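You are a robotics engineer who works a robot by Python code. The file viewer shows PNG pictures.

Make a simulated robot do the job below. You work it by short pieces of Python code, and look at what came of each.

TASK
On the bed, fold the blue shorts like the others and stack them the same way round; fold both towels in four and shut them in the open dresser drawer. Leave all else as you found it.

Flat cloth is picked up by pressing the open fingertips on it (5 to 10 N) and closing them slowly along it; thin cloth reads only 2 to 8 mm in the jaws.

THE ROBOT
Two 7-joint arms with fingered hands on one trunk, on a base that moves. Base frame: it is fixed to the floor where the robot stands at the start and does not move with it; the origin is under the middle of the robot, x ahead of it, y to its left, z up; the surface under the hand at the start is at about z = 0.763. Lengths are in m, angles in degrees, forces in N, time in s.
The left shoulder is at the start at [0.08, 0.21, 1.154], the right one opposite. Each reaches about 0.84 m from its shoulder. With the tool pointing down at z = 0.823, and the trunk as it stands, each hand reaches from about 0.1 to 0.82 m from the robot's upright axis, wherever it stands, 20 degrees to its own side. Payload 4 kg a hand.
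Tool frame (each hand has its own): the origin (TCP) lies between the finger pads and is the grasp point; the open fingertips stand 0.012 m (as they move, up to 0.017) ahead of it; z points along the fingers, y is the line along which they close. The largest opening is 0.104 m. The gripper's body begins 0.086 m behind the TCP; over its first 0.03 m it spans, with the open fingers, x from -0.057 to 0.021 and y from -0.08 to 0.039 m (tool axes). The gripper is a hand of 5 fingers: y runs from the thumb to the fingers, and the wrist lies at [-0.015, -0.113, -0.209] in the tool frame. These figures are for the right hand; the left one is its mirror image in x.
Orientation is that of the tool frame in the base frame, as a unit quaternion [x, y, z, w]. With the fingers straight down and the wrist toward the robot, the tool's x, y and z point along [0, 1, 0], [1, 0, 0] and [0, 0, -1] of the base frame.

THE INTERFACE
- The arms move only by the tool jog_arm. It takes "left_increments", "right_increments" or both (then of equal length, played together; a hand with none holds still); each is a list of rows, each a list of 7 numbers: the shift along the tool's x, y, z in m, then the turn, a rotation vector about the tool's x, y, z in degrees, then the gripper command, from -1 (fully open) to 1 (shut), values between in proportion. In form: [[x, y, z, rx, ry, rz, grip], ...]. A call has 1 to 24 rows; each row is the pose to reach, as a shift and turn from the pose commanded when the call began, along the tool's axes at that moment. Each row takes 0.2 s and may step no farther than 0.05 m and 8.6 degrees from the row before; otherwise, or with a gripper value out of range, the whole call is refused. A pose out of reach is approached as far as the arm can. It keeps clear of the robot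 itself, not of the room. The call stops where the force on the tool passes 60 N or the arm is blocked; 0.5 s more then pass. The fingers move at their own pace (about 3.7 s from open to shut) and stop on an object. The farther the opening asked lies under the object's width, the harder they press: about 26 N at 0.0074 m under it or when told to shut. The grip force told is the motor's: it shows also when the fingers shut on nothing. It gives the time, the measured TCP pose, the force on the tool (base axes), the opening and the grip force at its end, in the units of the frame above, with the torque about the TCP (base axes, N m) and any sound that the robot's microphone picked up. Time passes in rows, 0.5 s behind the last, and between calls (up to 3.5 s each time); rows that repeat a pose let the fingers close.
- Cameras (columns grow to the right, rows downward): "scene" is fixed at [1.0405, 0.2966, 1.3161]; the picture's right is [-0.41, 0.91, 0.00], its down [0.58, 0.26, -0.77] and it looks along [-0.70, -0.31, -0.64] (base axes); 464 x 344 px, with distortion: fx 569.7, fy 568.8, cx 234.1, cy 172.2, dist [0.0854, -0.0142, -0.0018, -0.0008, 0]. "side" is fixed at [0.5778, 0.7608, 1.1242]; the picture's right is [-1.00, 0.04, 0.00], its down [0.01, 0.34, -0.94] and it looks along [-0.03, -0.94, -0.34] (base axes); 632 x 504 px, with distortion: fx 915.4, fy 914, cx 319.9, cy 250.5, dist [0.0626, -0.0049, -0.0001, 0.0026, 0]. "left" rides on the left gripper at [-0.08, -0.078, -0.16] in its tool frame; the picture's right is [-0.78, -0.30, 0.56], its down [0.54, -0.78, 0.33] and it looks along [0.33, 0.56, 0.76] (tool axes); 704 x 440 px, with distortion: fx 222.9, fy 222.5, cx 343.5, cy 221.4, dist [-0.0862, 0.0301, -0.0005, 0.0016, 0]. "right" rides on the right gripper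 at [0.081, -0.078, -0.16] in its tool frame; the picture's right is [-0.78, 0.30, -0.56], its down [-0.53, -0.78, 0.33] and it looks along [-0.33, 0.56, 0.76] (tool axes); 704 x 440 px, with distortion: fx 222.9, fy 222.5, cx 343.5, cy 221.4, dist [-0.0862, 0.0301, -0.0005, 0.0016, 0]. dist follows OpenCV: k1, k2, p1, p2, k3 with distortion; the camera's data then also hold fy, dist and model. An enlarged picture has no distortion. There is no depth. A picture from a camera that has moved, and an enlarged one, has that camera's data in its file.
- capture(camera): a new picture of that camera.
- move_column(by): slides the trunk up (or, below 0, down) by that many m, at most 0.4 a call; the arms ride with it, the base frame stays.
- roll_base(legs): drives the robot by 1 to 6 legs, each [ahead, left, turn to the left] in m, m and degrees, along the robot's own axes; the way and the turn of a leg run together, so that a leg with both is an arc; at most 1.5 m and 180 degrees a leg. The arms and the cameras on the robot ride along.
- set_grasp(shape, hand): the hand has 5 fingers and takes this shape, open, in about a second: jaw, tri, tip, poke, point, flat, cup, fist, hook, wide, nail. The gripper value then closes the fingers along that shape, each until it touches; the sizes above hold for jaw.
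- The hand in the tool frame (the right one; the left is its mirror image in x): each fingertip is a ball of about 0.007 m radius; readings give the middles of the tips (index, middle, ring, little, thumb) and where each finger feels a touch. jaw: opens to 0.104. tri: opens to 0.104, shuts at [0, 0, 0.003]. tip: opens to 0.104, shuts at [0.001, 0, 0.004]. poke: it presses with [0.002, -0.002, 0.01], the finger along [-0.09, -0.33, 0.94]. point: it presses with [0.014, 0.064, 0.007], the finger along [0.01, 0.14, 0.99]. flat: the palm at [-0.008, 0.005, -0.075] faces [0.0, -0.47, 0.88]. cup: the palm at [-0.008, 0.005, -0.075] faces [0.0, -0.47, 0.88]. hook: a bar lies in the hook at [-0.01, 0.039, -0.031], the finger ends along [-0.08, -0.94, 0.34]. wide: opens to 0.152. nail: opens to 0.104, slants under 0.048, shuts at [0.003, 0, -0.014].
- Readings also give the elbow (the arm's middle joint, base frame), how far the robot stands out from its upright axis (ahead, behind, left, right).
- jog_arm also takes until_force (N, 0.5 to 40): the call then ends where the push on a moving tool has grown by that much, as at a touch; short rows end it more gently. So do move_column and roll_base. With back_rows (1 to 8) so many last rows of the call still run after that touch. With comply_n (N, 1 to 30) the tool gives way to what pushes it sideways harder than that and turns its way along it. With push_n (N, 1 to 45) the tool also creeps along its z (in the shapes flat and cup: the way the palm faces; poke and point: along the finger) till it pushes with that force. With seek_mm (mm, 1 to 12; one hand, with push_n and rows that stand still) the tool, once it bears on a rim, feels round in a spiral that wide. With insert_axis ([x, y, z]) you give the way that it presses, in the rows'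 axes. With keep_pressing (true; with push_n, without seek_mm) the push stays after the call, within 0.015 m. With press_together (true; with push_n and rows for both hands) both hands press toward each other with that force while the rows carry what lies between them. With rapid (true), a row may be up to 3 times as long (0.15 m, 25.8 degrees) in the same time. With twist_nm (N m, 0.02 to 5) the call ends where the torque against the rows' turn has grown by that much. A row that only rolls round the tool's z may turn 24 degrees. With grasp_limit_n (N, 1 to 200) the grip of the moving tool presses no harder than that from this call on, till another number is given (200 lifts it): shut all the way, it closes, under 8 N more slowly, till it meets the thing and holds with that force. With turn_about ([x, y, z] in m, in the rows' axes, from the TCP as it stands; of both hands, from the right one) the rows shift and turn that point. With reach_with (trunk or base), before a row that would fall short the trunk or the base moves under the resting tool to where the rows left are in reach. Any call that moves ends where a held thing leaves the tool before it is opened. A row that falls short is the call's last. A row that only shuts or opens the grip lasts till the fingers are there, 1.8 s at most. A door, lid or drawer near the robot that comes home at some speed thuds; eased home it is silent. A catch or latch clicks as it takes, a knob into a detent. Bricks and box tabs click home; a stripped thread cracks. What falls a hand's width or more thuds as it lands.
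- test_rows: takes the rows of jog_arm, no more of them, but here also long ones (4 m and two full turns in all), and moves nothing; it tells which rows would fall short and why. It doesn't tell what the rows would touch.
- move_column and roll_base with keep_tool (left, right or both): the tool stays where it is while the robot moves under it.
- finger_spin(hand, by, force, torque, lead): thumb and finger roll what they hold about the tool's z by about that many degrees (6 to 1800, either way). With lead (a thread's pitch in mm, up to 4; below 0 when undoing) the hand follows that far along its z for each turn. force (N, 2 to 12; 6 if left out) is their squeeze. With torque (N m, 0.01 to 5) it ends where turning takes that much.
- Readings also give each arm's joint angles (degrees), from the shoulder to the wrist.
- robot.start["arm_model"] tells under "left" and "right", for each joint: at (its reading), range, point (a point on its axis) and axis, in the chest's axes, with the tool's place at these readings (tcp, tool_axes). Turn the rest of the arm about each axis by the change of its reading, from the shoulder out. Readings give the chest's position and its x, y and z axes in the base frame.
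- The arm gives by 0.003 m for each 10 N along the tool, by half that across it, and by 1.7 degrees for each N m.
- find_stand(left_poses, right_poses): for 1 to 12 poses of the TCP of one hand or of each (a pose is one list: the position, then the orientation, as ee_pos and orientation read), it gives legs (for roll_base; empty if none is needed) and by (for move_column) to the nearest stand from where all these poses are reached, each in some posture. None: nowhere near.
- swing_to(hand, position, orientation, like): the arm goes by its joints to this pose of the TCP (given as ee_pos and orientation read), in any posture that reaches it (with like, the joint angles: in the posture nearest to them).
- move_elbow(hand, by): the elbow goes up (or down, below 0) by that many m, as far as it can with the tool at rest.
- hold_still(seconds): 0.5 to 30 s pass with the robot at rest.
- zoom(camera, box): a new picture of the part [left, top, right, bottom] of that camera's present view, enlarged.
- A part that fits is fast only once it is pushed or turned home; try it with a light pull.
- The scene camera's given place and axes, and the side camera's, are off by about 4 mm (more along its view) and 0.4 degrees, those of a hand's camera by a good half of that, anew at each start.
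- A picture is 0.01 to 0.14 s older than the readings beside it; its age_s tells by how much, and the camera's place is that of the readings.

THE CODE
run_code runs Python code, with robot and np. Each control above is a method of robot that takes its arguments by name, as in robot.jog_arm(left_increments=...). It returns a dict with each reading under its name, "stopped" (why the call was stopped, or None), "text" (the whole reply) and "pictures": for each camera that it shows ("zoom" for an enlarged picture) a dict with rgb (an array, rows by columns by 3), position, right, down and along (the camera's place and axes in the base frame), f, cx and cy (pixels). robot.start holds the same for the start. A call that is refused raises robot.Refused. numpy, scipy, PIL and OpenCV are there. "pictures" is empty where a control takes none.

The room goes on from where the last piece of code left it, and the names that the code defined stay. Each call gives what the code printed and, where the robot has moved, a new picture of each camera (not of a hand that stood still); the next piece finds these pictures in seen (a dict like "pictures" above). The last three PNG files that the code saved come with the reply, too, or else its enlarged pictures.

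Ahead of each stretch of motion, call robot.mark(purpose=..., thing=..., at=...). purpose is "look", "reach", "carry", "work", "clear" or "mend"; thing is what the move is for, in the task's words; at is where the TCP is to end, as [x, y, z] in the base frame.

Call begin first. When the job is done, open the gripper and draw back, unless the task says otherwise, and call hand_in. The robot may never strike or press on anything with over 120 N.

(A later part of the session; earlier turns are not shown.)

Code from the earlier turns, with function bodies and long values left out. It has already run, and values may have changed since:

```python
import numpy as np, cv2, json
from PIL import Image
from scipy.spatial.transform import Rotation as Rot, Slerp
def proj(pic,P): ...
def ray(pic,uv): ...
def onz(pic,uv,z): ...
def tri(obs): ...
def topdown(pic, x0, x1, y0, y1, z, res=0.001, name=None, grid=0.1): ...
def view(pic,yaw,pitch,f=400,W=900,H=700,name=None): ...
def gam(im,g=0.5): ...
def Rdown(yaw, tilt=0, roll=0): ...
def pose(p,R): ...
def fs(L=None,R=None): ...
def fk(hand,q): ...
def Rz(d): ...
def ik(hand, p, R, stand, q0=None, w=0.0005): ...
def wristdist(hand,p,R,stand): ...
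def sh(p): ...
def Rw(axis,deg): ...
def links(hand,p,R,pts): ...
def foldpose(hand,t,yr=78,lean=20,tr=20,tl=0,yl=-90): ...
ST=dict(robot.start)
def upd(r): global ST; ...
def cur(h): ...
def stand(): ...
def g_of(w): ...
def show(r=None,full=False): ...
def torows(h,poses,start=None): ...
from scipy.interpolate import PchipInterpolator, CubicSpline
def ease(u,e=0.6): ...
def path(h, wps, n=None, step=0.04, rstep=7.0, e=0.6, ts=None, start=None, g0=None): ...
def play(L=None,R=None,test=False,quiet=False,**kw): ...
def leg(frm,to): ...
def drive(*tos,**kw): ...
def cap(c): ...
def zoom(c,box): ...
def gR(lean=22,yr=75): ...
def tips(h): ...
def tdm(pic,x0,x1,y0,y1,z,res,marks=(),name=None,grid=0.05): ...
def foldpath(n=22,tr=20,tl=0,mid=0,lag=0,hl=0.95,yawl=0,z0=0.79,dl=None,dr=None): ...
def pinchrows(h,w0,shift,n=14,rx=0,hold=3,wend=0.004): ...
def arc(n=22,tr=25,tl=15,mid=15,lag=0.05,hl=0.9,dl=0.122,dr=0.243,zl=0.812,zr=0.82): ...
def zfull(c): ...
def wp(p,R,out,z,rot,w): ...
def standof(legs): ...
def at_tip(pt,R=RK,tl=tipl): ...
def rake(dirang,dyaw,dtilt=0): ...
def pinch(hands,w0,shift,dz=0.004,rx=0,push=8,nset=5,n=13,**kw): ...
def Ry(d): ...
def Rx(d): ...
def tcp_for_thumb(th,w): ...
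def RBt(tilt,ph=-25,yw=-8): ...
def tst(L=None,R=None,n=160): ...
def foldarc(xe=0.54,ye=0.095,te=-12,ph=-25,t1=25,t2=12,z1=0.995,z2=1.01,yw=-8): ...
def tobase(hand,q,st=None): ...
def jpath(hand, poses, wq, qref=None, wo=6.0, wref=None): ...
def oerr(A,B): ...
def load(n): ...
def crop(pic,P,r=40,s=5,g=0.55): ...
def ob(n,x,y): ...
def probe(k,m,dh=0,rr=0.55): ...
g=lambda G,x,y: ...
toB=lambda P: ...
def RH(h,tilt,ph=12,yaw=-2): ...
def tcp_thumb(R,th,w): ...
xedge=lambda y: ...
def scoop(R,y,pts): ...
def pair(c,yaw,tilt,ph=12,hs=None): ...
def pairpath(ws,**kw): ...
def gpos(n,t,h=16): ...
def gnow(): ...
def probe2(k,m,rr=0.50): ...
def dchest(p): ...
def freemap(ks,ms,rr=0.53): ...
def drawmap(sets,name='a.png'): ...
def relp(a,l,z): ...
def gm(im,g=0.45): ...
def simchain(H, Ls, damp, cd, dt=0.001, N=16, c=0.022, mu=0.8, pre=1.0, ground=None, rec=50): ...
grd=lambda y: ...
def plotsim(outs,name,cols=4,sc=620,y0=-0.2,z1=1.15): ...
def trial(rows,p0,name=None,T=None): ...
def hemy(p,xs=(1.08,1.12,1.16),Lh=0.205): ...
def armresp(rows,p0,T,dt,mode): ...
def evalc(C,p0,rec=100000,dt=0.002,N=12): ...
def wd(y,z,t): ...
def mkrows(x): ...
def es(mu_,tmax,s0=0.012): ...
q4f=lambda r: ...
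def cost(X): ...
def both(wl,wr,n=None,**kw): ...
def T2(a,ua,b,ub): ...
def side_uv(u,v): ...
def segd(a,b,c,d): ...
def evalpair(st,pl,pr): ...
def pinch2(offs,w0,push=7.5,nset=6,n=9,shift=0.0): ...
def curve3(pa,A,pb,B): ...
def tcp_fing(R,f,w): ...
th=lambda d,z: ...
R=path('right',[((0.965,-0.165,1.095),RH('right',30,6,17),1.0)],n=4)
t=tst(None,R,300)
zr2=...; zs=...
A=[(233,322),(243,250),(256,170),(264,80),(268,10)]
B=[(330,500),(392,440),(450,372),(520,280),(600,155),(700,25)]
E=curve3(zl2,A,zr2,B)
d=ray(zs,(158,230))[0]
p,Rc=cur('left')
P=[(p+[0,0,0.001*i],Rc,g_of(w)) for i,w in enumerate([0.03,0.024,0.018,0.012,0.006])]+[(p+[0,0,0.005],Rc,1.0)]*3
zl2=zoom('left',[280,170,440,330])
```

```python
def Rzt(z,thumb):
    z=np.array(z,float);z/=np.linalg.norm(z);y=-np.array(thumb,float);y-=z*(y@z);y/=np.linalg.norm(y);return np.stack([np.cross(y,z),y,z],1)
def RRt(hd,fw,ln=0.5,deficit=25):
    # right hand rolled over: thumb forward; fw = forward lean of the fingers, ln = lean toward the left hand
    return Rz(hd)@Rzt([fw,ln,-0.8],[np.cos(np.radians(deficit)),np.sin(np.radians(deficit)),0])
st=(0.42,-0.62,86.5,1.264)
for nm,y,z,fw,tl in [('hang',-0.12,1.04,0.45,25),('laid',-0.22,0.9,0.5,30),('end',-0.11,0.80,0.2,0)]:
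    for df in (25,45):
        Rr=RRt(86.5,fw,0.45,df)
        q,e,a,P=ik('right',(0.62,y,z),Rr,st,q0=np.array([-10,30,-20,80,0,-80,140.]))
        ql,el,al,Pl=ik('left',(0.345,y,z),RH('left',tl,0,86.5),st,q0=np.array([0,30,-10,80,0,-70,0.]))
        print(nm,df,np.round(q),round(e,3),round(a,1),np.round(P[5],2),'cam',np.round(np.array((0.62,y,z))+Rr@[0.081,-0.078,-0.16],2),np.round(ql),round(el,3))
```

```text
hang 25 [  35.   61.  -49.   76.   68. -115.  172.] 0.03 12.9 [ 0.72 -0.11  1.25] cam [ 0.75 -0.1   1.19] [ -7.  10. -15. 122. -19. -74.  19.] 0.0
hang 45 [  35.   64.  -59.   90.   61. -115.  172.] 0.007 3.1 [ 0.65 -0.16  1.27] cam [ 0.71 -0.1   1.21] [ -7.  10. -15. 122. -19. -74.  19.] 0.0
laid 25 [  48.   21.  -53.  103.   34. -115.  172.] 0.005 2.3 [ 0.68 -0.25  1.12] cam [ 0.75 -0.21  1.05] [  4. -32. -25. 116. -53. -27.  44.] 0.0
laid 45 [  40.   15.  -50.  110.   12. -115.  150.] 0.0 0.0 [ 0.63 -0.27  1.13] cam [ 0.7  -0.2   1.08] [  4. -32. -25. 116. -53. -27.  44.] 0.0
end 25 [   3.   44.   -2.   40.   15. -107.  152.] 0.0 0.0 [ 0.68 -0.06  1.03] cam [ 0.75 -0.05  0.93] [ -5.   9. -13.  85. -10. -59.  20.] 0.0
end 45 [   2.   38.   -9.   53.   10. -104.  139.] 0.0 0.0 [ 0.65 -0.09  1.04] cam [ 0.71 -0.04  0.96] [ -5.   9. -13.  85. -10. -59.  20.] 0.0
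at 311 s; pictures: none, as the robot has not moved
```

```python
s0=stand();hd=s0[2]
cpt=relp(0.50,0.03,1.045);v=Rz(hd)@[0,1,0]
pL=cpt+0.136*v;pR=cpt-0.136*v;print(np.round(pL,3),np.round(pR,3))
for fw in (0.8,1.2,1.8):
    for ln in (0.5,0.9):
        for df in (25,45):
            Rr=RRt(hd,fw,ln,df);q,e,a,P=ik('right',pR,Rr,s0,q0=np.array([-10,30,-20,80,0,-80,140.]))
            print(fw,ln,df,np.round(q),round(e,3),round(a,1),'z',np.round(Rz(-hd)@Rr[:,2],2),'thumb',np.round(-Rz(-hd)@Rr[:,1],2),'outer',np.round(-Rz(-hd)@Rr[:,0],2))
```

```text
[ 1.024 -0.147  1.045] [ 1.201 -0.354  1.045]
0.8 0.5 25 [  -2.   31.   -6.  105.   18. -115.  172.] 0.026 10.8 z [ 0.65  0.4  -0.65] thumb [0.64 0.18 0.75] outer [-0.42  0.9   0.14]
0.8 0.5 45 [ -51.   45.   43.  106.  -40. -115.  120.] 0.0 0.0 z [ 0.65  0.4  -0.65] thumb [0.34 0.61 0.72] outer [-0.68  0.68 -0.26]
0.8 0.9 25 [  12.   34.   -8.   93.   48. -115.  172.] 0.027 11.4 z [ 0.55  0.62 -0.55] thumb [ 0.75 -0.08  0.66] outer [-0.36  0.78  0.51]
0.8 0.9 45 [  25.   44.  -38.  102.   46. -115.  172.] 0.001 0.5 z [ 0.55  0.62 -0.55] thumb [0.44 0.34 0.83] outer [-0.7   0.7   0.09]
1.2 0.5 25 [ -50.   42.   45.  109.  -28. -115.  144.] 0.0 0.0 z [ 0.79  0.33 -0.52] thumb [0.45 0.27 0.85] outer [-0.42  0.9  -0.07]
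1.2 0.5 45 [  -9.   27.  -20.  113.  -17. -113.  149.] 0.0 0.0 z [ 0.79  0.33 -0.52] thumb [0.14 0.73 0.67] outer [-0.6   0.6  -0.53]
1.2 0.9 25 [  -7.   29.   10.  106.   28. -115.  172.] 0.012 5.4 z [ 0.71  0.53 -0.47] thumb [ 0.59 -0.07  0.81] outer [-0.39  0.85  0.36]
1.2 0.9 45 [  -4.   28.  -10.  114.    6. -113.  149.] 0.0 0.0 z [ 0.71  0.53 -0.47] thumb [0.19 0.5  0.84] outer [-0.68  0.68 -0.26]
1.8 0.5 25 [ -16.   24.  -11.  115.  -16. -109.  167.] 0.0 0.0 z [ 0.89  0.25 -0.39] thumb [0.24 0.47 0.85] outer [-0.39  0.85 -0.36]
1.8 0.5 45 [-12.  17. -26. 114. -37. -99. 150.] 0.0 0.0 z [ 0.89  0.25 -0.39] thumb [-0.    0.85  0.53] outer [-0.46  0.46 -0.75]
1.8 0.9 25 [  -9.   25.    1.  115.   12. -111.  172.] 0.0 0.0 z [ 0.83  0.42 -0.37] thumb [0.36 0.1  0.93] outer [-0.42  0.9   0.07]
1.8 0.9 45 [ -7.  15. -20. 119. -20. -96. 145.] 0.0 0.0 z [ 0.83  0.42 -0.37] thumb [-0.05  0.72  0.69] outer [-0.55  0.55 -0.62]
at 311 s; pictures: none, as the robot has not moved
```

```python
cpt=relp(0.48,0.06,1.035);pL=cpt+0.135*v;pR=cpt-0.135*v;print(np.round(pL,3),np.round(pR,3))
RRh=Rz(hd)@Rzt([0.42,0.2,-0.88],[0.15,1,0]);RLh=RH('left',25,4,hd)
L,R=both([((0.915,-0.13,0.88),RH('left',38,8,46),1.0),(pL,RLh,None)],[((1.06,-0.24,1.07),Rz(hd)@Rzt([0.42,-0.1,-0.9],[-0.6,0.8,0]),1.0),(pR,RRh,None)],n=14,ts=[1,2])
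print(np.round([np.linalg.norm(a[0]-b[0]) for a,b in zip(L,R)],3))
print(tst(L,R,300))
L2,Q=jpath('left',L,[.01]*7,qref=[0,20,-10,100,0,-75,0],wref=[.002,.002,.002,0,.004,0,.004]);print(np.round(Q[::2]),oerr(L,L2))
R2,Q=jpath('right',R,[.01]*7);print(np.round(Q[::2]),oerr(R,R2))
print(tst(L2,R2,300))
```

```text
[ 0.99  -0.138  1.035] [ 1.166 -0.343  1.035]
[0.29  0.288 0.283 0.278 0.272 0.267 0.263 0.26  0.256 0.255 0.256 0.26  0.265 0.27 ]
left hand would fall short: row 12, 13, 14 (row 12: joint 2, 5 at its end (1 is at the shoulder); short by 0.017 m and 1.0 degrees; the last pose is in reach with the trunk moved by 0.1 m; with reach_with the robot looks for a place from which the rows are in reach)
[[  29.  -29.    1.   89.  125.  -36. -128.]
 [  42.  -29.   -4.   93.  107.  -39. -115.]
 [  47.  -29.   -8.   99.   92.  -38. -100.]
 [  45.  -29.   -9.  107.   75.  -36.  -82.]
 [  42.  -25.  -14.  118.   48.  -38.  -53.]
 [  40.  -16.  -23.  125.   22.  -49.  -24.]
 [  34.   -3.  -27.  129.   10.  -64.   -6.]] 0.5253436443930848
[[ -53.   55.  -33.   67.  -45. -113.   79.]
 [ -53.   53.  -28.   68.  -48. -115.   82.]
 [ -56.   49.  -14.   71.  -59. -115.   84.]
 [ -60.   47.   -0.   75.  -66. -115.   87.]
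 [ -61.   44.   12.   84.  -67. -115.   93.]
 [ -60.   43.   22.   91.  -64. -115.   97.]
 [ -58.   42.   29.   97.  -61. -115.   99.]] 0.1828589988426935
left hand would fall short: row 12, 13, 14 (row 12: joint 2, 5 at its end (1 is at the shoulder); short by 0.015 m and 1.0 degrees; the last pose is in reach with the trunk moved by 0.1 m; with reach_with the robot looks for a place from which the rows are in reach)
at 313 s; pictures: scene, side
```

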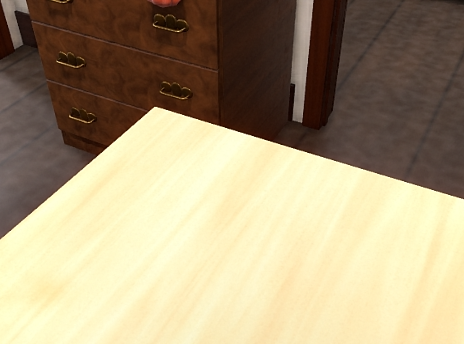

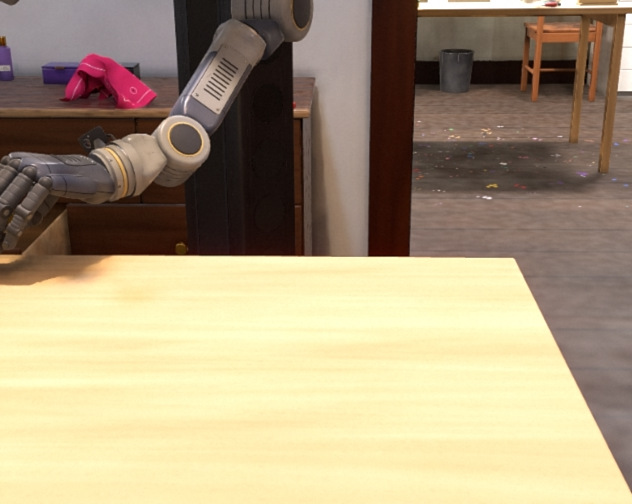

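```python
cpt=relp(0.52,0.06,1.03);pL=cpt+0.135*v;pR=cpt-0.135*v
RRh=Rz(hd)@Rzt([0.62,0.15,-0.8],[0.15,1,0]);RLh=RH('left',22,4,hd-4)
for yi,ti in [(30,20),(25,15),(35,10)]:
    L,R=both([((0.925,-0.125,0.86),RH('left',ti,5,yi),1.0),(pL,RLh,None)],[((1.03,-0.21,1.07),Rz(hd)@Rzt([0.52,-0.1,-0.85],[-0.75,0.65,0]),1.0),(pR,RRh,None)],n=14,ts=[1.2,2.6])
    print(yi,ti,np.round([np.linalg.norm(a[0]-b[0]) for a,b in zip(L,R)],3).max(),tst(L,R,200))
    o_,Q=jpath('left',L,[.005]*7);print(np.round(Q[[2,5,9,13]]).tolist())
o_,Q=jpath('right',R,[.005]*7);print(np.round(Q[[2,5,9,13]]).tolist())
```

```text
30 20 0.291 left hand would fall short: row 9, 10, 11, 12, 13, 14 (row 9: joint 2, 5 at its end (1 is at the shoulder); short by 0.024 m and 1.0 degrees; the last pose is in reach with the trunk moved by 0.1 m; w
[[-4.0, -30.0, 17.0, 95.0, 123.0, -19.0, -115.0], [-78.0, -56.0, 45.0, 105.0, 150.0, 16.0, -97.0], [-94.0, -66.0, 55.0, 116.0, 164.0, 34.0, -95.0], [-105.0, -66.0, 66.0, 121.0, 164.0, 49.0, -93.0]]
25 15 0.291 left hand would fall short: row 7, 8, 9, 10, 11, 12, 13, 14 (row 7: joint 2, 5 at its end (1 is at the shoulder); short by 0.012 m and 3.0 degrees; the last pose is in reach with the trunk moved by 0.
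[[-11.0, -31.0, 21.0, 96.0, 120.0, -17.0, -109.0], [-35.0, -22.0, 48.0, 105.0, 51.0, -43.0, -39.0], [-38.0, -3.0, 54.0, 115.0, 29.0, -63.0, -24.0], [-37.0, 18.0, 50.0, 119.0, 8.0, -76.0, -19.0]]
35 10 0.291 left hand would fall short: row 7, 8, 9, 10, 11, 12, 13, 14 (row 7: joint 2, 5 at its end (1 is at the shoulder); short by 0.019 m and 4.0 degrees; the last pose is in reach with the trunk moved by 0.
[[-15.0, -32.0, 20.0, 98.0, 127.0, -9.0, -113.0], [-93.0, -66.0, 45.0, 109.0, 164.0, 30.0, -91.0], [-96.0, -66.0, 55.0, 117.0, 164.0, 39.0, -93.0], [-105.0, -66.0, 66.0, 121.0, 164.0, 49.0, -93.0]]
[[-53.0, 54.0, -32.0, 67.0, -47.0, -114.0, 84.0], [-53.0, 48.0, -23.0, 71.0, -55.0, -115.0, 89.0], [-49.0, 39.0, -5.0, 85.0, -57.0, -115.0, 108.0], [-41.0, 34.0, 6.0, 96.0, -49.0, -111.0, 116.0]]
at 313 s; pictures: scene, side
```

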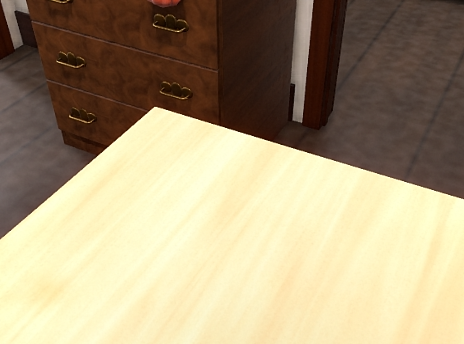

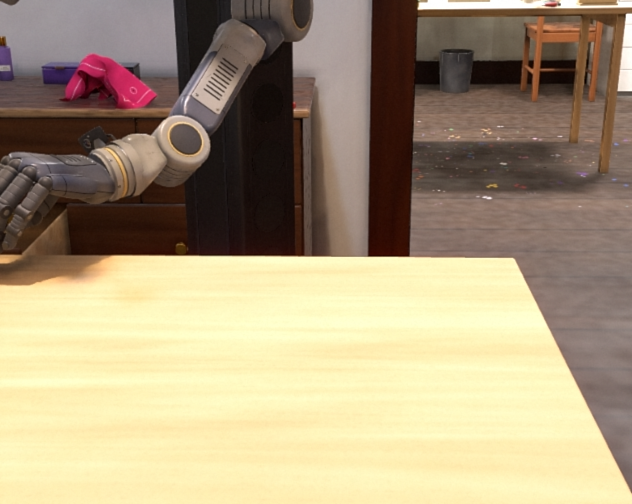

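```python
best=None
for p1,y1,t1,p2,y2,t2 in [((0.90,-0.125,0.83),22,38,(0.93,-0.09,0.90),15,12),((0.90,-0.12,0.835),15,35,(0.94,-0.08,0.91),15,15),((0.91,-0.10,0.84),25,40,(0.95,-0.06,0.92),20,20),((0.91,-0.09,0.85),30,42,(0.96,-0.05,0.93),25,25)]:
    L,R=both([(p1,RH('left',t1,8,y1),1.0),(p2,RH('left',t2,5,y2),1.0),(pL,RLh,None)],[((0.985,-0.175,1.08),Rz(hd)@Rzt([0.55,-0.15,-0.83],[-0.85,0.5,0]),1.0),((1.07,-0.22,1.06),Rz(hd)@Rzt([0.58,0,-0.82],[-0.5,0.85,0]),1.0),(pR,RRh,None)],n=16,ts=[1,2,3.3])
    t=tst(L,R,100);print(y1,t1,np.round([np.linalg.norm(a[0]-b[0]) for a,b in zip(L,R)],3).max(),t)
    o_,Q=jpath('left',L,[.005]*7);print(np.round(Q[[2,5,9,15]]).tolist())
    if 'every row' in t: best=(L,R,y1,t1)
```

```text
22 38 0.291 left hand would fall short: row 16 (row 16: joint 1 at its end (1 is at the shoulder); short by 0.00
[[1.0, -27.0, 20.0, 89.0, 122.0, -35.0, -117.0], [-22.0, -19.0, 49.0, 90.0, 93.0, -53.0, -87.0], [-20.0, 13.0, 57.0, 104.0, 34.0, -87.0, -54.0], [-37.0, 18.0, 50.0, 119.0, 8.0, -76.0, -19.0]]
15 35 0.291 left hand would fall short: row 16 (row 16: joint 1 at its end (1 is at the shoulder); short by 0.00
[[-4.0, -26.0, 25.0, 89.0, 118.0, -37.0, -111.0], [-28.0, -13.0, 63.0, 88.0, 84.0, -65.0, -83.0], [-21.0, 17.0, 61.0, 102.0, 34.0, -88.0, -57.0], [-42.0, 20.0, 56.0, 119.0, 8.0, -76.0, -22.0]]
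25 40 0.29 every row is in reach
[[2.0, -25.0, 21.0, 88.0, 122.0, -35.0, -116.0], [-14.0, -13.0, 48.0, 88.0, 89.0, -55.0, -87.0], [-11.0, 14.0, 48.0, 102.0, 39.0, -79.0, -52.0], [-29.0, 16.0, 40.0, 119.0, 10.0, -75.0, -16.0]]
30 42 0.289 every row is in reach
[[4.0, -25.0, 19.0, 88.0, 124.0, -34.0, -118.0], [-12.0, -15.0, 43.0, 90.0, 93.0, -48.0, -88.0], [-11.0, 11.0, 46.0, 102.0, 41.0, -71.0, -49.0], [-27.0, 15.0, 37.0, 119.0, 10.0, -75.0, -15.0]]
at 313 s; pictures: scene, side
```

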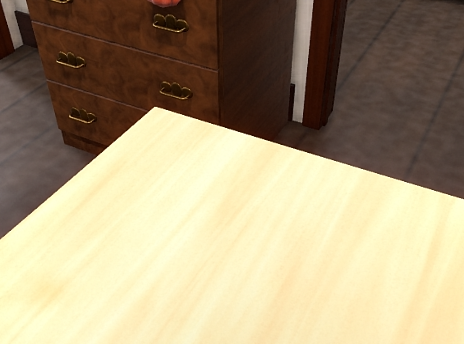

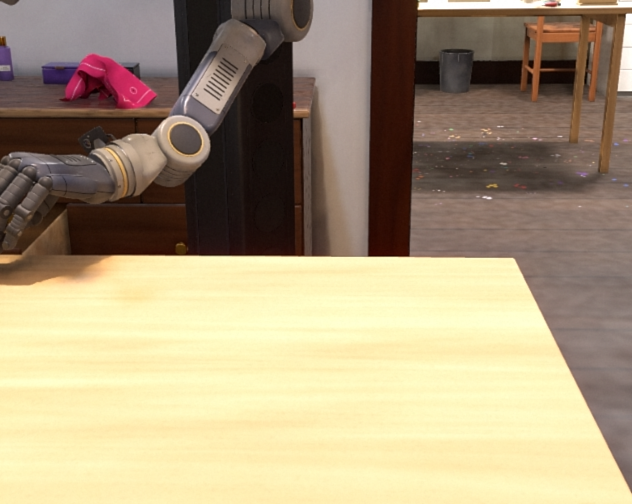

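```python
L,R=best[:2]
robot.mark(purpose='carry',thing='yellow towel',at=[float(x) for x in pL])
r=play(L,R)
```

```text
Traceback (most recent call last):
  File "code158", line 3, in <module>
    r=play(L,R)
  File "code15", line 60, in play
    r=upd(robot.jog_arm(**a,**kw))
          ~~~~~~~~~~~~~^^^^^^^^^^
Refused: row 7 steps farther than a row can; nothing moved
at 313 s; pictures: scene, side
```

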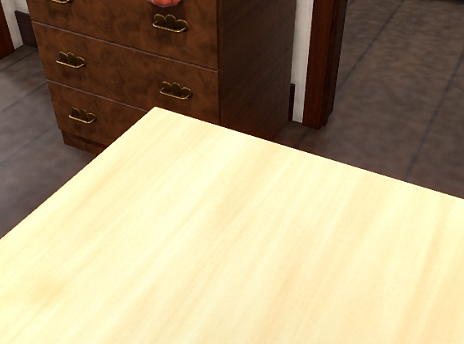

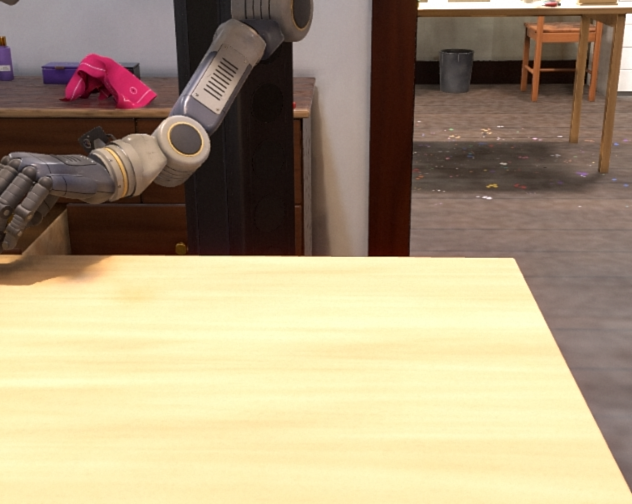

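```python
def okstep(h,P):
    pp=[(*cur(h),0)]+list(P)
    return max(np.linalg.norm(a[0]-b[0]) for a,b in zip(pp,pp[1:]))<0.0495 and max(np.degrees(Rot.from_matrix(a[1].T@b[1]).magnitude()) for a,b in zip(pp,pp[1:]))<8.5
for n in range(16,25):
    L,R=both([(p1,RH('left',t1,8,y1),1.0),(p2,RH('left',t2,5,y2),1.0),(pL,RLh,None)],[((0.985,-0.175,1.08),Rz(hd)@Rzt([0.55,-0.15,-0.83],[-0.85,0.5,0]),1.0),((1.07,-0.22,1.06),Rz(hd)@Rzt([0.58,0,-0.82],[-0.5,0.85,0]),1.0),(pR,RRh,None)],n=n,ts=[1,2,3.5])
    if okstep('left',L) and okstep('right',R): break
t=tst(L,R,200);print(n,t)
if 'every row' in t: r=play(L,R)
```

```text
20 every row is in reach
t 317.9 stopped None base [0.7525, -0.5987, 40.6] chest z 1.264
  left [1.0202, -0.1121, 1.0301] F [-0.1, 0.3, -1.7] w 0.0002 gf 26.2 q [-44.2, 21.3, 59.0, 119.4, 7.3, -76.7, -23.2] elb [0.779, -0.41, 0.981]
  right [1.1969, -0.3169, 1.0306] F [-1.1, 0.0, 0.1] w 0.0023 gf 25.5 q [-51.8, 35.2, 20.4, 95.2, -56.2, -105.5, 112.2] elb [0.94, -0.55, 1.008]
   | left joints allow a turn about the tool's z of: [220.0, -60.0]
   | right joints allow a turn about the tool's z of: [130.0, -360.0]
   | stops so far: 3
at 318 s; pictures: scene, right, left, side
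```

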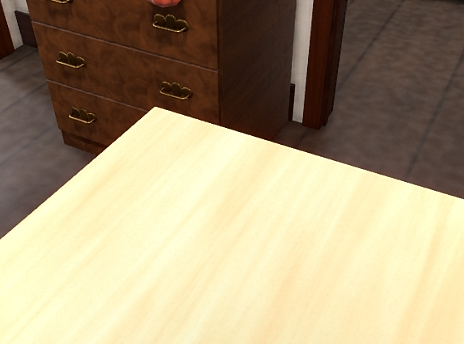

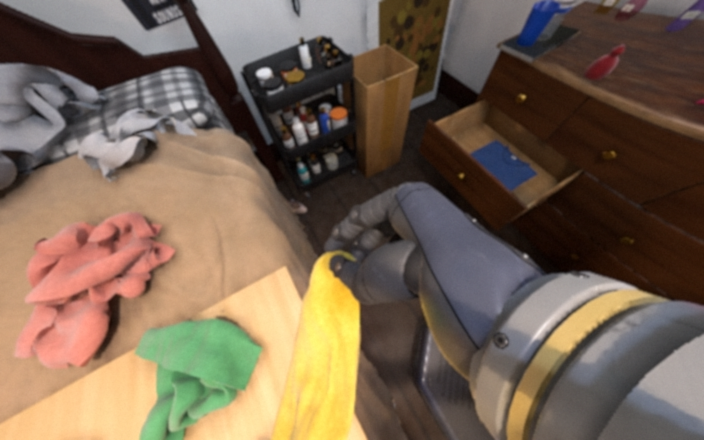

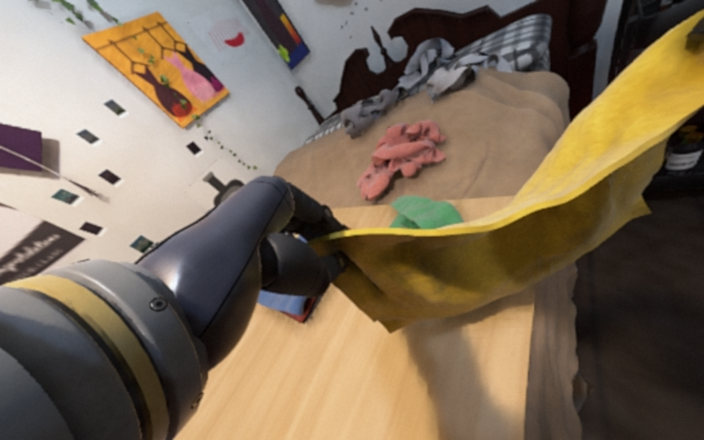

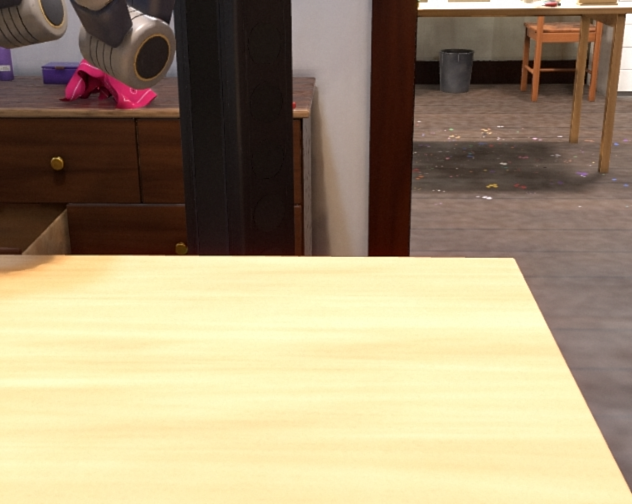

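```python
P318r=cap('right');ZD2=zoom('right',[405,70,615,250]);Image.fromarray(gm(ZD2['rgb'],0.6)).save('a.png')
zl2=zoom('left',[280,190,440,330]);zr2=zoom('right',[290,210,410,320]);Image.fromarray(np.hstack([gm(zl2['rgb'],0.5),zr2['rgb']])).save('b.png')
print(ST['left_fingertips'],ST['right_fingertips'],P318r['position'])
```

```text
[[-0.0082, 0.0089, 0.0056], [0.0118, 0.0089, 0.0046], [0.0267, 0.0021, 0.0003], [0.0413, 0.0039, -0.0119], [0.0009, 0.0024, -0.0001]] [[0.0125, 0.0123, 0.0048], [-0.0104, 0.0079, 0.003], [-0.0266, 0.0036, -0.0004], [-0.0431, 0.0056, -0.0121], [0.0026, -0.0004, -0.0001]] [ 1.1437 -0.3049  1.2178]
at 319 s; pictures: a.png, b.png
```

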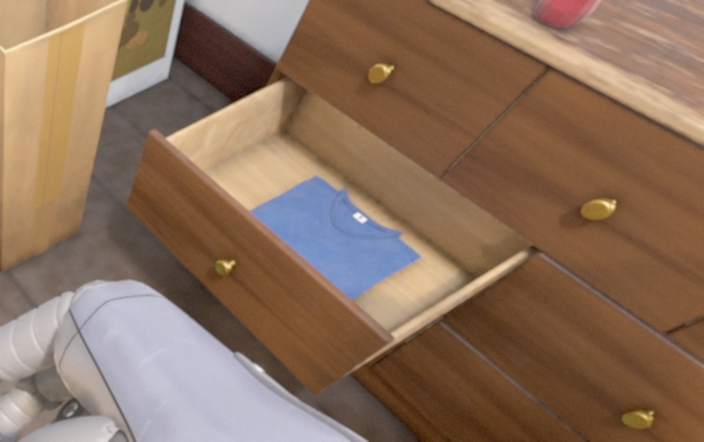

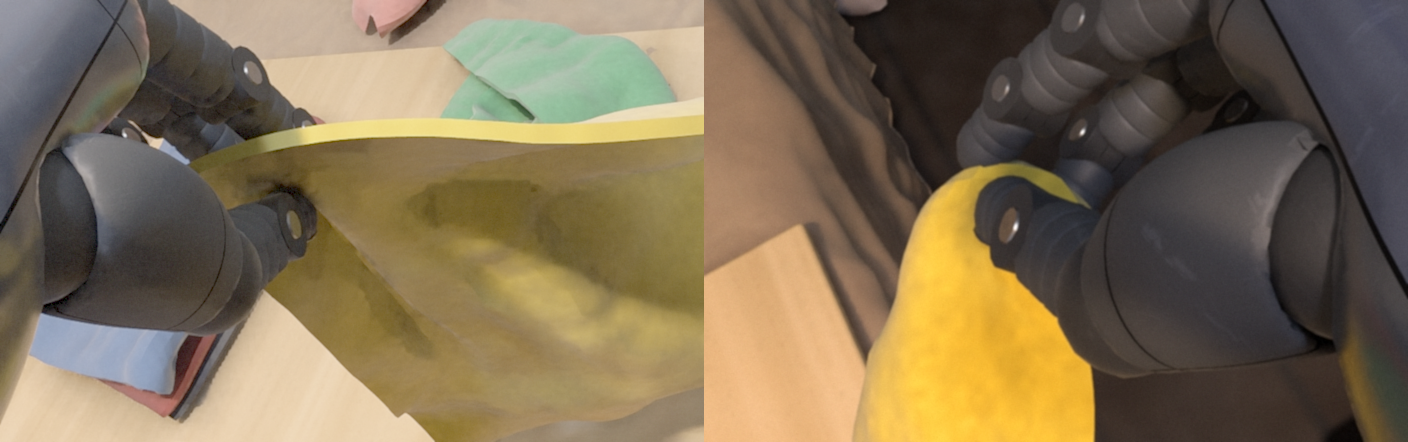

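```python
cpt=relp(0.50,-0.02,1.045);pL=cpt+0.14*v;pR=cpt-0.14*v
L,R=both([(pL,RH('left',22,4,hd),1.0)],[(pR,None,1.0)],n=4)
t=tst(L,R,200);print(t)
robot.mark(purpose='carry',thing='yellow towel',at=[0.34,-0.13,1.045])
if 'every row' in t:
    r=play(L,R,grasp_limit_n=12);print(ST['left_fingertips'][4],ST['right_fingertips'][4])
    if not r['stopped']: r=drive((0.435,-0.63,86.5));print(ST['left_fingertips'][4],ST['right_fingertips'][4])
```

```text
every row is in reach
t 321.0 stopped None base [0.7525, -0.5987, 40.6] chest z 1.264
  left [1.0537, -0.1823, 1.0444] F [-0.5, 0.0, -0.2] w 0.0 gf 12.2 q [-61.0, 17.9, 52.9, 123.9, -12.7, -74.0, -1.7] elb [0.751, -0.4301, 0.975]
  right [1.236, -0.3951, 1.0448] F [-0.8, -1.5, -1.8] w 0.0016 gf 11.8 q [-45.7, 29.0, 23.6, 109.9, -52.6, -105.7, 99.4] elb [0.954, -0.577, 0.993]
   | left joints allow a turn about the tool's z of: [240.0, -120.0]
   | right joints allow a turn about the tool's z of: [160.0, -360.0]
   | stops so far: 3
[0.0034, 0.001, -0.0006] [0.002, -0.0008, 0.0008]
t 324.1 stopped None base [0.4375, -0.6252, 85.0] chest z 1.264
  left [0.354, -0.1163, 1.045] F [-2.0, -0.7, -1.4] w 0.0 gf 11.7 q [-60.9, 18.1, 52.9, 123.9, -12.7, -74.1, -1.8] elb [0.316, -0.505, 0.975]
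  right [0.6328, -0.1388, 1.0449] F [0.3, 0.1, 0.9] w 0.0014 gf 11.7 q [-45.7, 29.1, 23.6, 109.9, -52.6, -105.8, 99.3] elb [0.562, -0.466, 0.993]
   | stops so far: 3
[0.0034, 0.001, -0.0006] [0.0021, -0.0013, 0.001]
at 324 s; pictures: scene, right, left, side
```

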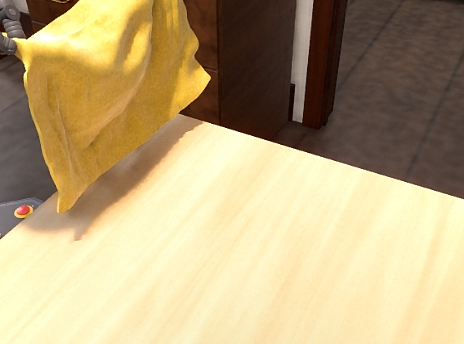

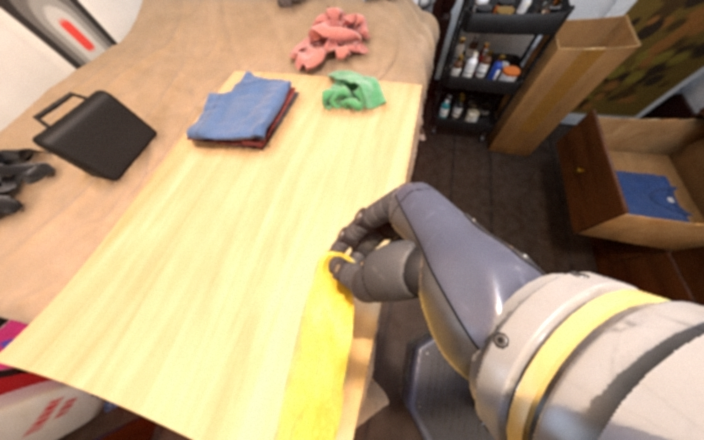

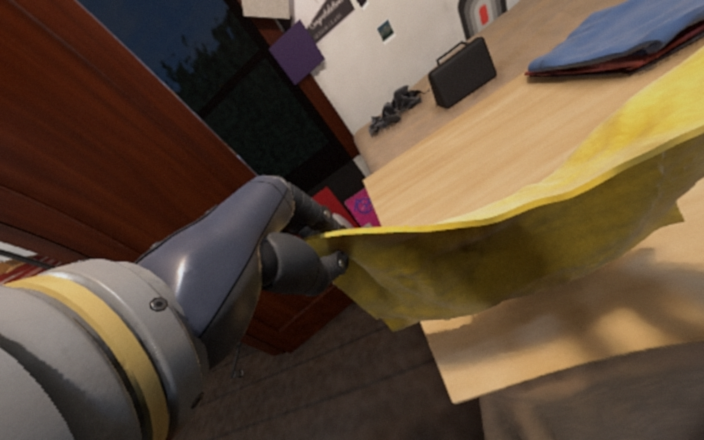

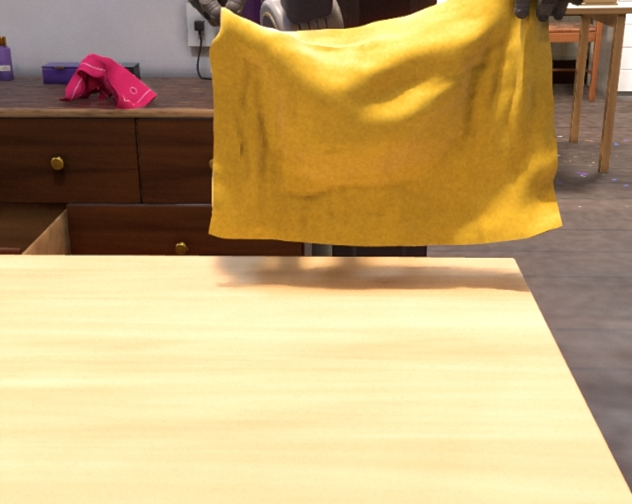

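```python
ps=cap('scene');pd=cap('side');P324r=cap('right');ZD3=zoom('right',[540,80,704,260])
bl,e1=tri([(pd,(563,226)),(ps,(211,78))]);br,e2=tri([(pd,(208,234)),(ps,(58,213))]);print(bl,e1,br,e2,np.linalg.norm(bl-br))
print('board corner',onz(pd,(513.5,258),0.775),onz(seen['left'],(453,403),0.775))
a=zoom('side',[180,0,330,120]);b=zoom('side',[450,0,600,120]);Image.fromarray(np.hstack([a['rgb'],b['rgb']])).save('a.png')
A=[(563,226),(520,238),(450,244),(380,246),(300,243),(250,240),(208,234)];B=[(211,78),(196,100),(170,120),(130,152),(95,183),(70,208),(58,213)]
print(curve3(pd,A,ps,B)) if False else None
Image.fromarray(gm(ZD3['rgb'],0.7)).save('b.png')
```

```text
[ 0.31635136 -0.0682063   0.84601504] [0.0013 0.0013] [ 0.66012116 -0.11098226  0.82770524] [0.0013 0.0013] 0.34690446386816304
board corner [[ 0.33267107 -0.17566999  0.775     ]] [[ 0.33200591 -0.17243394  0.775     ]]
at 326 s; pictures: a.png, b.png
```

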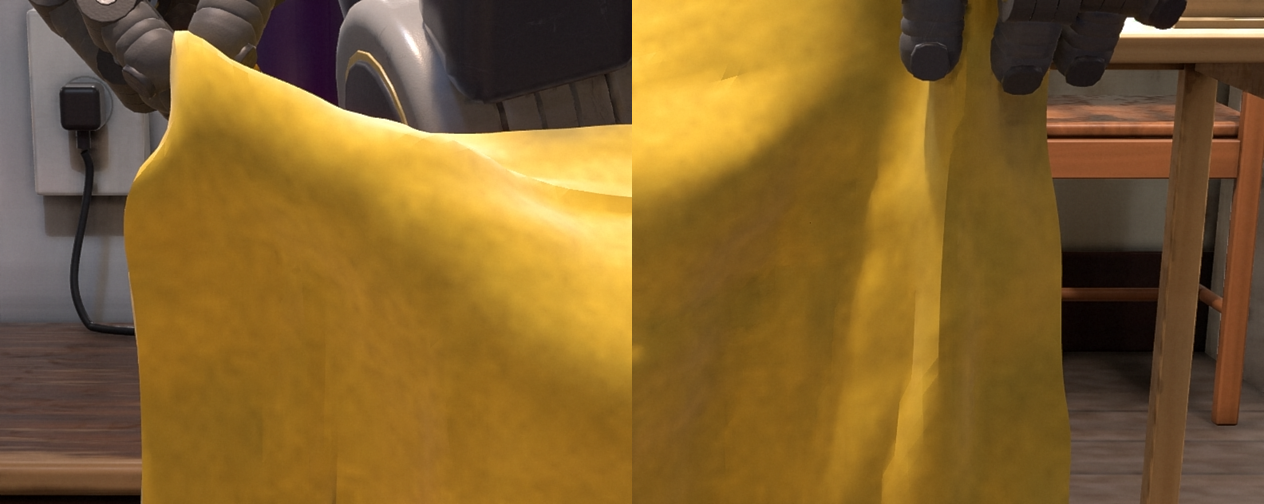

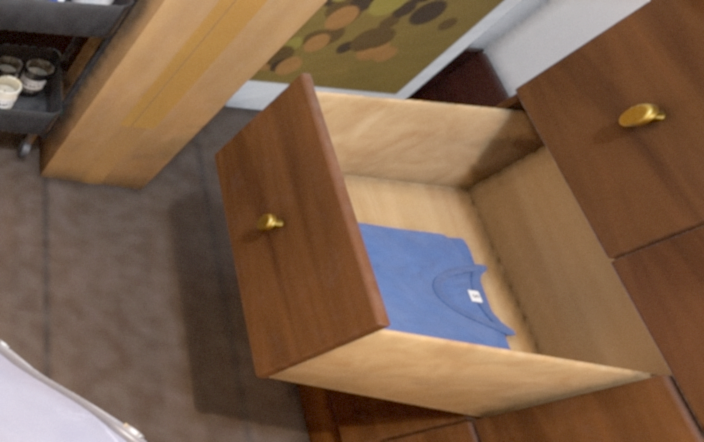

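```python
B0=np.array([0.333,-0.174,0]);BU=Rz(-3.5)@[1,0,0];BV=Rz(-3.5)@[0,1,0]
bp=lambda u,v_,z: B0+u*BU+v_*BV+[0,0,z]
tob=lambda p: np.round([(np.array(p)-B0)@BU,(np.array(p)-B0)@BV,p[2]],3)
print(tob(cur('left')[0]),tob(cur('right')[0]),tob(bl),tob(br))
def qs(wp,Ls,cs,mus,name,p0_,n=24,T=None):
    wp=np.array([p0_]+wp,float);d=np.r_[0,np.cumsum(np.linalg.norm(np.diff(wp[:,:2],axis=0),axis=1)+1e-3)];u=ease(np.arange(1,n+1)/n,0.6)*d[-1]
    rows=PchipInterpolator(d,wp)(np.clip(u,0,d[-1]));h=armresp(rows,wp[0],n*0.2+0.6,0.0005,1);O=[]
    for c_,m_ in zip(cs,mus):
        O.append(simchain(np.array([h]*len(Ls)),Ls,[2]*len(Ls),[2]*len(Ls),dt=0.0005,N=16,c=c_,mu=m_,ground=lambda y:0.777+0*y,rec=400,pre=0.3))
    O=np.concatenate(O,1);print('tip',np.round(O[-1,:,-1,0],3),'max y',np.round(O[-1,:,:,0].max(1),3),'min y',np.round(O[-1,:,:,0].min(1),3))
    ims=[];s=1200
    for m in range(O.shape[1]):
        im=np.full((380,420,3),255,np.uint8);f=lambda P:np.stack([(P[...,0]+0.08)*s,(1.07-P[...,1])*s],-1).astype(np.int32)
        for k in range(len(O)): cv2.polylines(im,[f(O[k,m])],False,(150,150,220),1)
        cv2.polylines(im,[f(O[-1,m])],False,(0,0,0),2);ims.append(im)
    Image.fromarray(np.hstack(ims)).save(name)
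qs([(0.012,1.0,10),(0.03,0.978,5),(0.075,0.955,0),(0.125,0.912,0),(0.15,0.868,0),(0.125,0.855,12),(0.085,0.835,28),(0.06,0.803,42)],[0.212],[0.018,0.025,0.03],[0.5,0.7,0.4],'a.png',(0.057,1.045,22))
```

```text
[0.017 0.059 1.045] [0.297 0.053 1.045] [-0.023  0.105  0.846] [0.323 0.083 0.828]
tip [0.013 0.013 0.013] max y [0.132 0.136 0.136] min y [0.013 0.013 0.013]
at 326 s; pictures: a.png
```

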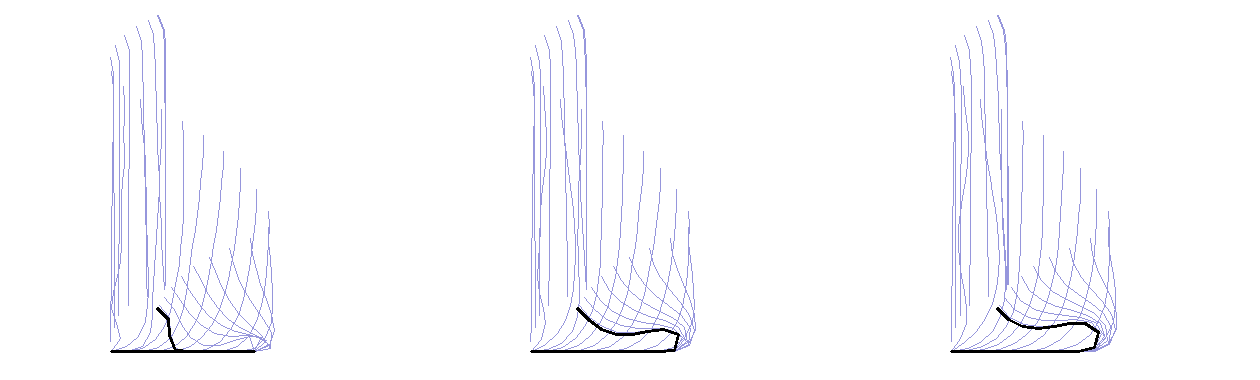

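```python
HD=86.5
def RRs(fw,ln): return Rz(HD)@Rzt([fw,ln,-0.8],[0.15,1,0])
uL,uR=0.003,0.301
wp=[(0.012,1.003,10,0.55),(0.035,0.98,4,0.5),(0.088,0.96,0,0.4),(0.135,0.917,0,0.3),(0.153,0.875,0,0.25)]
L,R=both([(bp(uL,v_,z),RH('left',t,0,HD),1.0) for v_,z,t,f in wp],[(bp(uR,v_,z),RRs(f,0.18),1.0) for v_,z,t,f in wp],n=15)
t=tst(L,R,200);print(t,okstep('left',L),okstep('right',R))
if 'every row' in t:
    robot.mark(purpose='work',thing='yellow towel',at=[float(x) for x in L[-1][0]]);r=play(L,R)
```

```text
every row is in reach True True
t 329.8 stopped None base [0.4375, -0.6252, 85.0] chest z 1.2639
  left [0.3459, -0.0217, 0.8746] F [1.1, -0.5, 0.2] w 0.0 gf 12.0 q [-40.8, 33.9, 50.4, 79.6, -20.3, -64.9, -9.3] elb [0.357, -0.425, 1.008]
  right [0.6433, -0.0394, 0.8752] F [0.4, -1.2, -0.2] w 0.0013 gf 11.6 q [-30.6, 41.1, 28.9, 62.8, -43.9, -89.1, 103.0] elb [0.564, -0.398, 1.026]
   | left joints allow a turn about the tool's z of: [110.0, -110.0]
   | right joints allow a turn about the tool's z of: [80.0, -260.0]
   | stops so far: 3
at 330 s; pictures: scene, right, left, side
```

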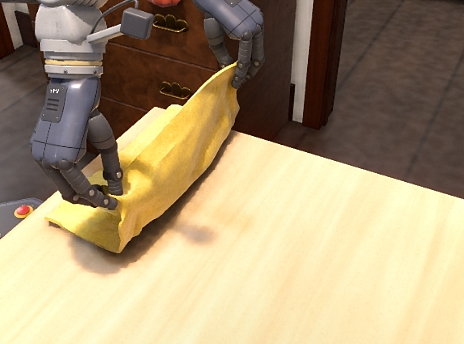

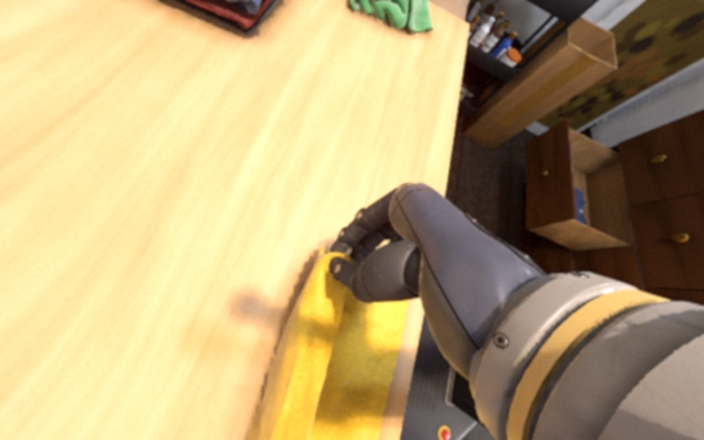

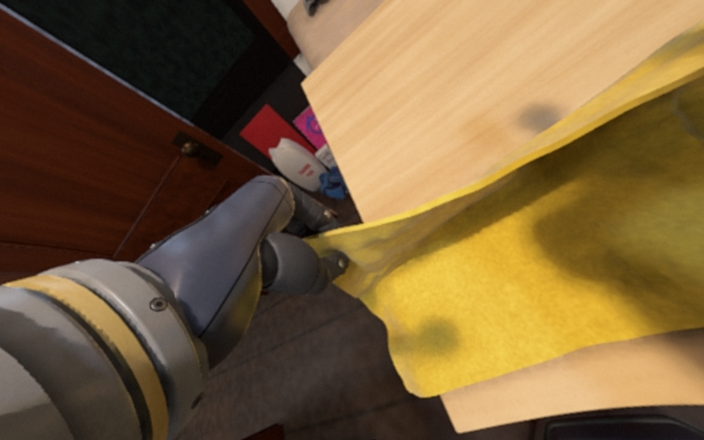

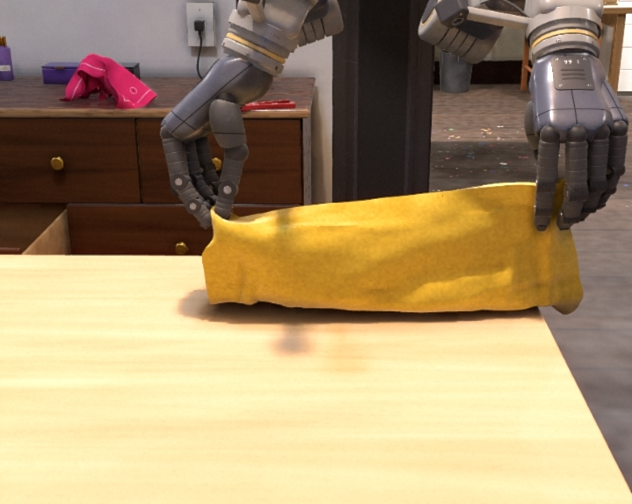

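```python
def bview(pic,u0,u1,v0,v1,z,res,marks=(),grid=0.02):
    U,V=np.meshgrid(np.arange(u0,u1,res),np.arange(v1,v0,-res));P=B0+U[...,None]*BU+V[...,None]*BV+np.array([0,0,z])
    uv=proj(pic,P.reshape(-1,3)).reshape(*U.shape,2).astype(np.float32);im=cv2.remap(np.ascontiguousarray(pic['rgb']),uv[...,0],uv[...,1],cv2.INTER_CUBIC)
    ov=im.copy()
    for u in np.arange(np.ceil(u0/grid)*grid,u1,grid):
        x=int((u-u0)/res);cv2.line(ov,(x,0),(x,im.shape[0]),(90,90,90),1);cv2.putText(im,'%d'%round(u*100),(x+1,10),0,0.35,(0,0,255),1);cv2.putText(ov,'%d'%round(u*100),(x+1,10),0,0.35,(0,0,255),1)
    for w in np.arange(np.ceil(v0/grid)*grid,v1,grid):
        y=int((v1-w)/res);cv2.line(ov,(0,y),(im.shape[1],y),(90,90,90),1);cv2.putText(im,'%d'%round(w*100),(1,y-2),0,0.35,(0,0,255),1);cv2.putText(ov,'%d'%round(w*100),(1,y-2),0,0.35,(0,0,255),1)
    im=cv2.addWeighted(im,0.65,ov,0.35,0)
    for m in marks:
        b=tob(m);cv2.circle(im,(int((b[0]-u0)/res),int((v1-b[1])/res)),int(0.007/res),(255,0,0),1)
    return im
ps=zoom('scene',[10,40,270,280]);pl=cap('left');pr=cap('right')
Image.fromarray(np.vstack([bview(p,-0.07,0.39,-0.02,0.19,0.778,0.0006) for p in (ps,pl,pr)])).save('a.png')
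Image.fromarray(ps['rgb']).save('b.png')
```

```text
at 330 s; pictures: a.png, b.png
```

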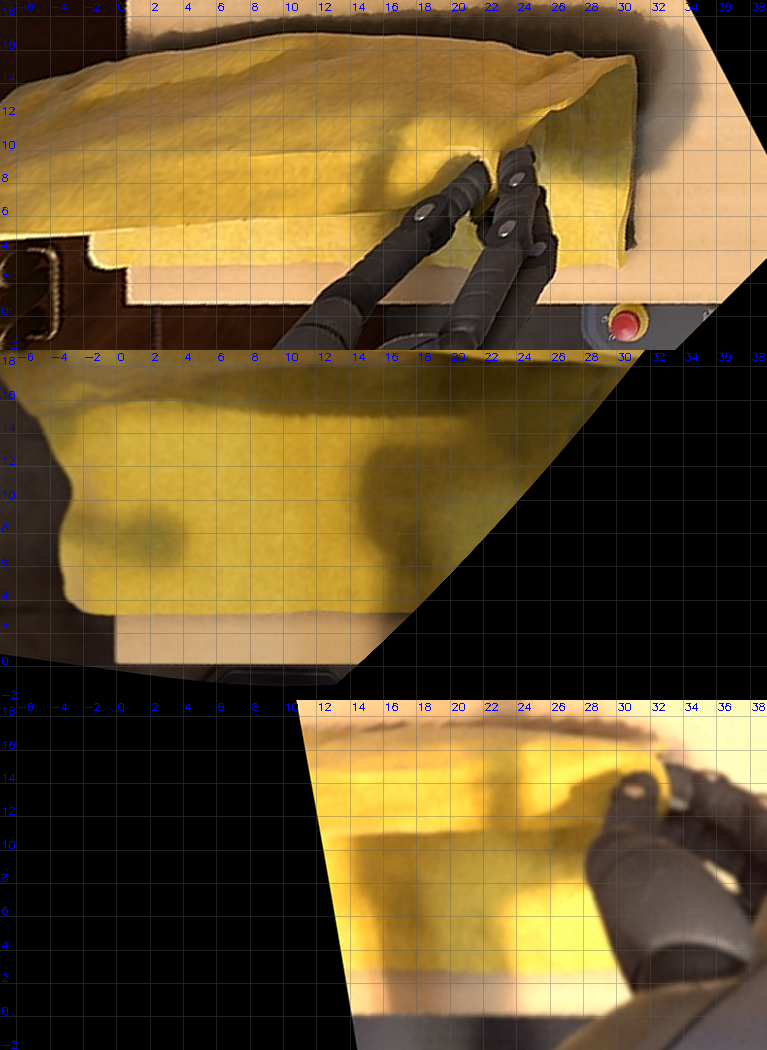

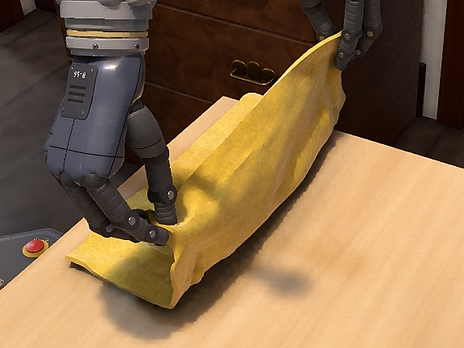

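```python
wl=[((0.001,0.132,0.858),12),((-0.002,0.092,0.835),28),((-0.004,0.062,0.80),42)]
wr=[((0.298,0.125,0.862),0.25,0.2),((0.294,0.078,0.838),0.25,0.24),((0.291,0.043,0.799),0.27,0.28)]
L,R=both([(bp(*p),RH('left',t,0,HD),1.0) for p,t in wl],[(bp(*p),RRs(f,l),1.0) for p,f,l in wr],n=10)
t=tst(L,R,200);print(t,okstep('left',L),okstep('right',R));o_,Q=jpath('left',L,[.005]*7);print(np.round(Q[[3,6,9]]))
if 'every row' in t:
    robot.mark(purpose='work',thing='yellow towel',at=[float(x) for x in L[-1][0]]);r=play(L,R)
    ps=zoom('scene',[10,40,270,280]);pl=cap('left');pr=cap('right')
    Image.fromarray(np.vstack([bview(p,-0.07,0.39,-0.02,0.19,0.785,0.0006) for p in (ps,pl,pr)])).save('a.png');Image.fromarray(ps['rgb']).save('b.png')
```

```text
every row is in reach True True
[[-54.  12.  52.  90. -13. -45.   3.]
 [-55. -10.  35.  90. -49. -24.  60.]
 [-63. -17.  31.  81. -99. -31. 117.]]
t 332.3 stopped None base [0.4375, -0.6252, 85.0] chest z 1.2644
  left [0.3328, -0.112, 0.8] F [-1.5, 0.0, -1.2] w 0.0 gf 11.8 q [-63.8, -16.3, 32.2, 80.1, -99.0, -31.6, 117.5] elb [0.145, -0.57, 0.981]
  right [0.6256, -0.1485, 0.7988] F [0.0, -0.4, 1.4] w 0.0013 gf 12.2 q [-43.2, 15.7, 32.8, 82.8, -28.8, -86.4, 109.8] elb [0.604, -0.515, 0.971]
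   | left joints allow a turn about the tool's z of: [60.0, -300.0]
   | right joints allow a turn about the tool's z of: [140.0, -120.0]
   | stops so far: 3
at 332 s; pictures: scene, right, left, side, a.png, b.png
```

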